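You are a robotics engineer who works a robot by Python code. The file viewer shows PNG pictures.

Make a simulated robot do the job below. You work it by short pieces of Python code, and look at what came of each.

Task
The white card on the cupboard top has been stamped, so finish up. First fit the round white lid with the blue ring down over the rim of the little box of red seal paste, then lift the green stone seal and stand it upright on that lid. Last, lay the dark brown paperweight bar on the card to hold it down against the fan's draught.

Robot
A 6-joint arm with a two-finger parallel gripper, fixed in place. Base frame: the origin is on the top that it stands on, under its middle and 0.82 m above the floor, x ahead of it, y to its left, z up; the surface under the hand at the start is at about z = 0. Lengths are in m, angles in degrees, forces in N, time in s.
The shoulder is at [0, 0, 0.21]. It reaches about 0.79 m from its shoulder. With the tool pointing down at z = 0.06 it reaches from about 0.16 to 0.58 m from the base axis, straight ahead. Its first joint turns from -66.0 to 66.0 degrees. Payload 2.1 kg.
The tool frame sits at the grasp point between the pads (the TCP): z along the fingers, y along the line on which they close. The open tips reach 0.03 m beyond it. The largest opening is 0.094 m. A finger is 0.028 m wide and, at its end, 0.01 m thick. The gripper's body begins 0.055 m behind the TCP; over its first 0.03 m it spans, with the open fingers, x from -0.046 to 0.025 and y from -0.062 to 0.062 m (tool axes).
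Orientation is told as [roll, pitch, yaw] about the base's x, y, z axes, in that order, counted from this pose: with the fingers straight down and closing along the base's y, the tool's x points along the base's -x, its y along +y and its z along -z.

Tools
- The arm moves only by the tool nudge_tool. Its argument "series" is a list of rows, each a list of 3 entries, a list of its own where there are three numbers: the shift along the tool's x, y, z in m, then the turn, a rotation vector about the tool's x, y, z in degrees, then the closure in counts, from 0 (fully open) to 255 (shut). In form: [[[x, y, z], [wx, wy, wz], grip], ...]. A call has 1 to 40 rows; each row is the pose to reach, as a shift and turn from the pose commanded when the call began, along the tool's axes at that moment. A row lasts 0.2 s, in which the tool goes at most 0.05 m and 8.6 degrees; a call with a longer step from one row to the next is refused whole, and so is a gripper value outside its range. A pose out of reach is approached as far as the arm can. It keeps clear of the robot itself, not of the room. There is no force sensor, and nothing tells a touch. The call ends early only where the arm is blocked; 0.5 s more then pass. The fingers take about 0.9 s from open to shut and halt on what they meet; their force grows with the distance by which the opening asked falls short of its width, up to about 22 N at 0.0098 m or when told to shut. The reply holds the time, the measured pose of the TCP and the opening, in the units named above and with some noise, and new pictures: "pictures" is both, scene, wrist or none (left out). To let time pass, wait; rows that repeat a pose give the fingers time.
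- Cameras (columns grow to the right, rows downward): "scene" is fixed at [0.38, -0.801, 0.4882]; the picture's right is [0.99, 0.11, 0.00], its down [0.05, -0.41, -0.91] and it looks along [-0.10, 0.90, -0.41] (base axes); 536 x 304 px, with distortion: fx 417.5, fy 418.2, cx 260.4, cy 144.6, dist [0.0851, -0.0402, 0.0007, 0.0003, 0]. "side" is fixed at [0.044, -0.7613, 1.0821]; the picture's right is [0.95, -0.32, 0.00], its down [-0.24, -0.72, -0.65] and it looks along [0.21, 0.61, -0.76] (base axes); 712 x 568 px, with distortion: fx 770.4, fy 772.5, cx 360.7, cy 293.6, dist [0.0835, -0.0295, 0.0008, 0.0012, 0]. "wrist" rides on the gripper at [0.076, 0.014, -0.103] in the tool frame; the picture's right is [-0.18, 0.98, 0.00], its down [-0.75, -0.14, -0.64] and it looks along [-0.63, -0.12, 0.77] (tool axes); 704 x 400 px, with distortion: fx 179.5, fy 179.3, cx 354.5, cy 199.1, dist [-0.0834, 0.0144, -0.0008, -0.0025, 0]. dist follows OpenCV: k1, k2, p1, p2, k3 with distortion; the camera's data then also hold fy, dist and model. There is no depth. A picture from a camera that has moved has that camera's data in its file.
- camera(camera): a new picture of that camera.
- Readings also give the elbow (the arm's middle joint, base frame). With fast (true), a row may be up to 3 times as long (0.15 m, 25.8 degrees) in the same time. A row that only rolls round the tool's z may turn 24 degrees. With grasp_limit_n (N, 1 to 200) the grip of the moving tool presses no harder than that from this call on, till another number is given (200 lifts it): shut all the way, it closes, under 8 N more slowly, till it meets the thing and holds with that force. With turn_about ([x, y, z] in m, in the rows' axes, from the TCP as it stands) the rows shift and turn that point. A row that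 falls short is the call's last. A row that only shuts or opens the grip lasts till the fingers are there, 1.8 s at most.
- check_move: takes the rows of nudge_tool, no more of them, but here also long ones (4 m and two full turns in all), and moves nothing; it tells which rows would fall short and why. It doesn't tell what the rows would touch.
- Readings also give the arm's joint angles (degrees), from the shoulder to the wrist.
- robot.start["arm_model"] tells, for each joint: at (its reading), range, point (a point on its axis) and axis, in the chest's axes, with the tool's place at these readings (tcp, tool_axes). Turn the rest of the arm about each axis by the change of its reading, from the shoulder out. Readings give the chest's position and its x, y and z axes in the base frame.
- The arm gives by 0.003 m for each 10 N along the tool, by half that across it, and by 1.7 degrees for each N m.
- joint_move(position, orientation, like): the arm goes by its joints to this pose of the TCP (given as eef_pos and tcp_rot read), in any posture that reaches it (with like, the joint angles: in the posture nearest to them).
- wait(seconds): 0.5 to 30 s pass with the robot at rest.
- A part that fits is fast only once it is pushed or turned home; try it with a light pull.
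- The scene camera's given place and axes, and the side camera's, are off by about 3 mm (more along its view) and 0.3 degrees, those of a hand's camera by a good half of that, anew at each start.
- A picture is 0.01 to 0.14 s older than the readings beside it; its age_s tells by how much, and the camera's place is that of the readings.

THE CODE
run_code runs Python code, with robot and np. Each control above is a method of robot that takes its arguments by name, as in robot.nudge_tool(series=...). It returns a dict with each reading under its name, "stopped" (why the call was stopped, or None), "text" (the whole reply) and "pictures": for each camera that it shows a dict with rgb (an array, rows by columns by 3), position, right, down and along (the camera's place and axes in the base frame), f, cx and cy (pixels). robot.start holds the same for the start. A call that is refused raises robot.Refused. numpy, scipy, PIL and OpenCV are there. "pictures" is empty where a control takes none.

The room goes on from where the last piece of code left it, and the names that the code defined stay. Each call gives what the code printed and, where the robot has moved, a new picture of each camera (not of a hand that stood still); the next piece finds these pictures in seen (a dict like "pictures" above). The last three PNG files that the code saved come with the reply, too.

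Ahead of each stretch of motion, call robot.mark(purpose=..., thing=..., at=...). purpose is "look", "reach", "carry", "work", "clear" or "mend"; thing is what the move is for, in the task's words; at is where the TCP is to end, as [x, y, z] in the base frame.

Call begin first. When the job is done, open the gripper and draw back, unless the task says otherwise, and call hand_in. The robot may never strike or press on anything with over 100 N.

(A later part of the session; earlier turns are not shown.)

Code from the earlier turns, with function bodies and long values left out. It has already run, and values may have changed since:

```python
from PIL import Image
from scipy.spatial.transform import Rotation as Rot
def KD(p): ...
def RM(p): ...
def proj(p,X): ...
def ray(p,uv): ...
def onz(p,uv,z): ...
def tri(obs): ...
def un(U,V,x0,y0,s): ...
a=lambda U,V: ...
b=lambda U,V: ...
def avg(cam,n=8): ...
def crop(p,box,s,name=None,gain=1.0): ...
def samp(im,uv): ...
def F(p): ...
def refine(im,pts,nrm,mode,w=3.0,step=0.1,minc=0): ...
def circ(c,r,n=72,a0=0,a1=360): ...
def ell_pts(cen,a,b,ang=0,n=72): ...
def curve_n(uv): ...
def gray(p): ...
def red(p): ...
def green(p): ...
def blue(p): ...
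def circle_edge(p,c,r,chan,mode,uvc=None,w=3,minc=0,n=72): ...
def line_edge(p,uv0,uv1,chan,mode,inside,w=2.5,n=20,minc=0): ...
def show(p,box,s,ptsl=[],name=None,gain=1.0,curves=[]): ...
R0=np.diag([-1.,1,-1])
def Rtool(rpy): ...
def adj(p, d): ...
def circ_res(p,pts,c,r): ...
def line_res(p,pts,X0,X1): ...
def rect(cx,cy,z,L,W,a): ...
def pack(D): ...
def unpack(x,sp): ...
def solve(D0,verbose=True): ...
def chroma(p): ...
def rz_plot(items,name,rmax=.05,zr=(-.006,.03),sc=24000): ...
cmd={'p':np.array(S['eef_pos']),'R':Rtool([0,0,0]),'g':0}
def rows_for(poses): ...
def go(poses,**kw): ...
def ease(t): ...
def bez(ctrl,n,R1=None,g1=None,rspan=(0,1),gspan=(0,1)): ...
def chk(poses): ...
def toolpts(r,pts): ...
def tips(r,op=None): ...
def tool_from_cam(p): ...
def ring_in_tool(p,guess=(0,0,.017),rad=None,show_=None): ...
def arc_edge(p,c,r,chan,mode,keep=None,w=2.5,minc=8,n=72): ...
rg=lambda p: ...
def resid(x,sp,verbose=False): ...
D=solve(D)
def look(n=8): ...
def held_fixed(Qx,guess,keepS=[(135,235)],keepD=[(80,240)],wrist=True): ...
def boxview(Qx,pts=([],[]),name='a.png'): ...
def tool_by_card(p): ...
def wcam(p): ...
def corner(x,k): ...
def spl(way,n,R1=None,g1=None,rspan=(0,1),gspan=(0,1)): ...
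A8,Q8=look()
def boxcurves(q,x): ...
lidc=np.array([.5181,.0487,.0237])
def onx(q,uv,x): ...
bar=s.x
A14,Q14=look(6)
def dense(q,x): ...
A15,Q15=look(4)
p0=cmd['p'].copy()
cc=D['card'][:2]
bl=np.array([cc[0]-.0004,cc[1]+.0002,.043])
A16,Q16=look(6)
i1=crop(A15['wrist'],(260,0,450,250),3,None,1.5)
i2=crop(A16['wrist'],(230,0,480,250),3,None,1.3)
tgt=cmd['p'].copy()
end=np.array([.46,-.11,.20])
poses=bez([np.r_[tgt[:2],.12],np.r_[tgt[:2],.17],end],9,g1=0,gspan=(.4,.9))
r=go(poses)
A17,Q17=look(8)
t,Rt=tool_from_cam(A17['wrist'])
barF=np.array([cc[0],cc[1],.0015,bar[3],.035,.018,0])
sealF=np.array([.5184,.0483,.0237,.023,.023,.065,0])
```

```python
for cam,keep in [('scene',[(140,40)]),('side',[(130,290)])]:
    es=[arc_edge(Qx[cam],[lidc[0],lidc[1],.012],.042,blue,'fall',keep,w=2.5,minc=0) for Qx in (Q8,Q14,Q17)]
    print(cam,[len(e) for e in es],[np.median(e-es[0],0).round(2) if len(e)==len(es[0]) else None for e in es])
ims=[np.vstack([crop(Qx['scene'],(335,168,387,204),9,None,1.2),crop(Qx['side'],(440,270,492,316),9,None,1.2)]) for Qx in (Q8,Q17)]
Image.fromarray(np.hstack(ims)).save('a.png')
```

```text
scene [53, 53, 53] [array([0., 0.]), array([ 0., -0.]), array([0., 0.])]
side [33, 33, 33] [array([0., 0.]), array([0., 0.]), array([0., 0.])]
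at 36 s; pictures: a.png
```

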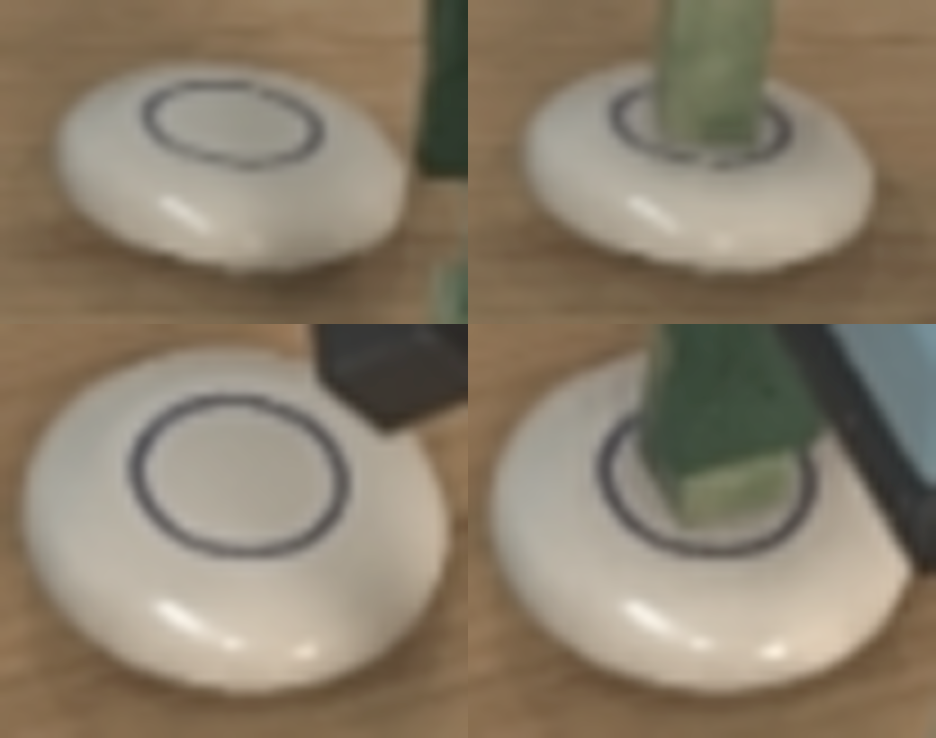

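Request:
hand_in()

```text
Handed in.
```

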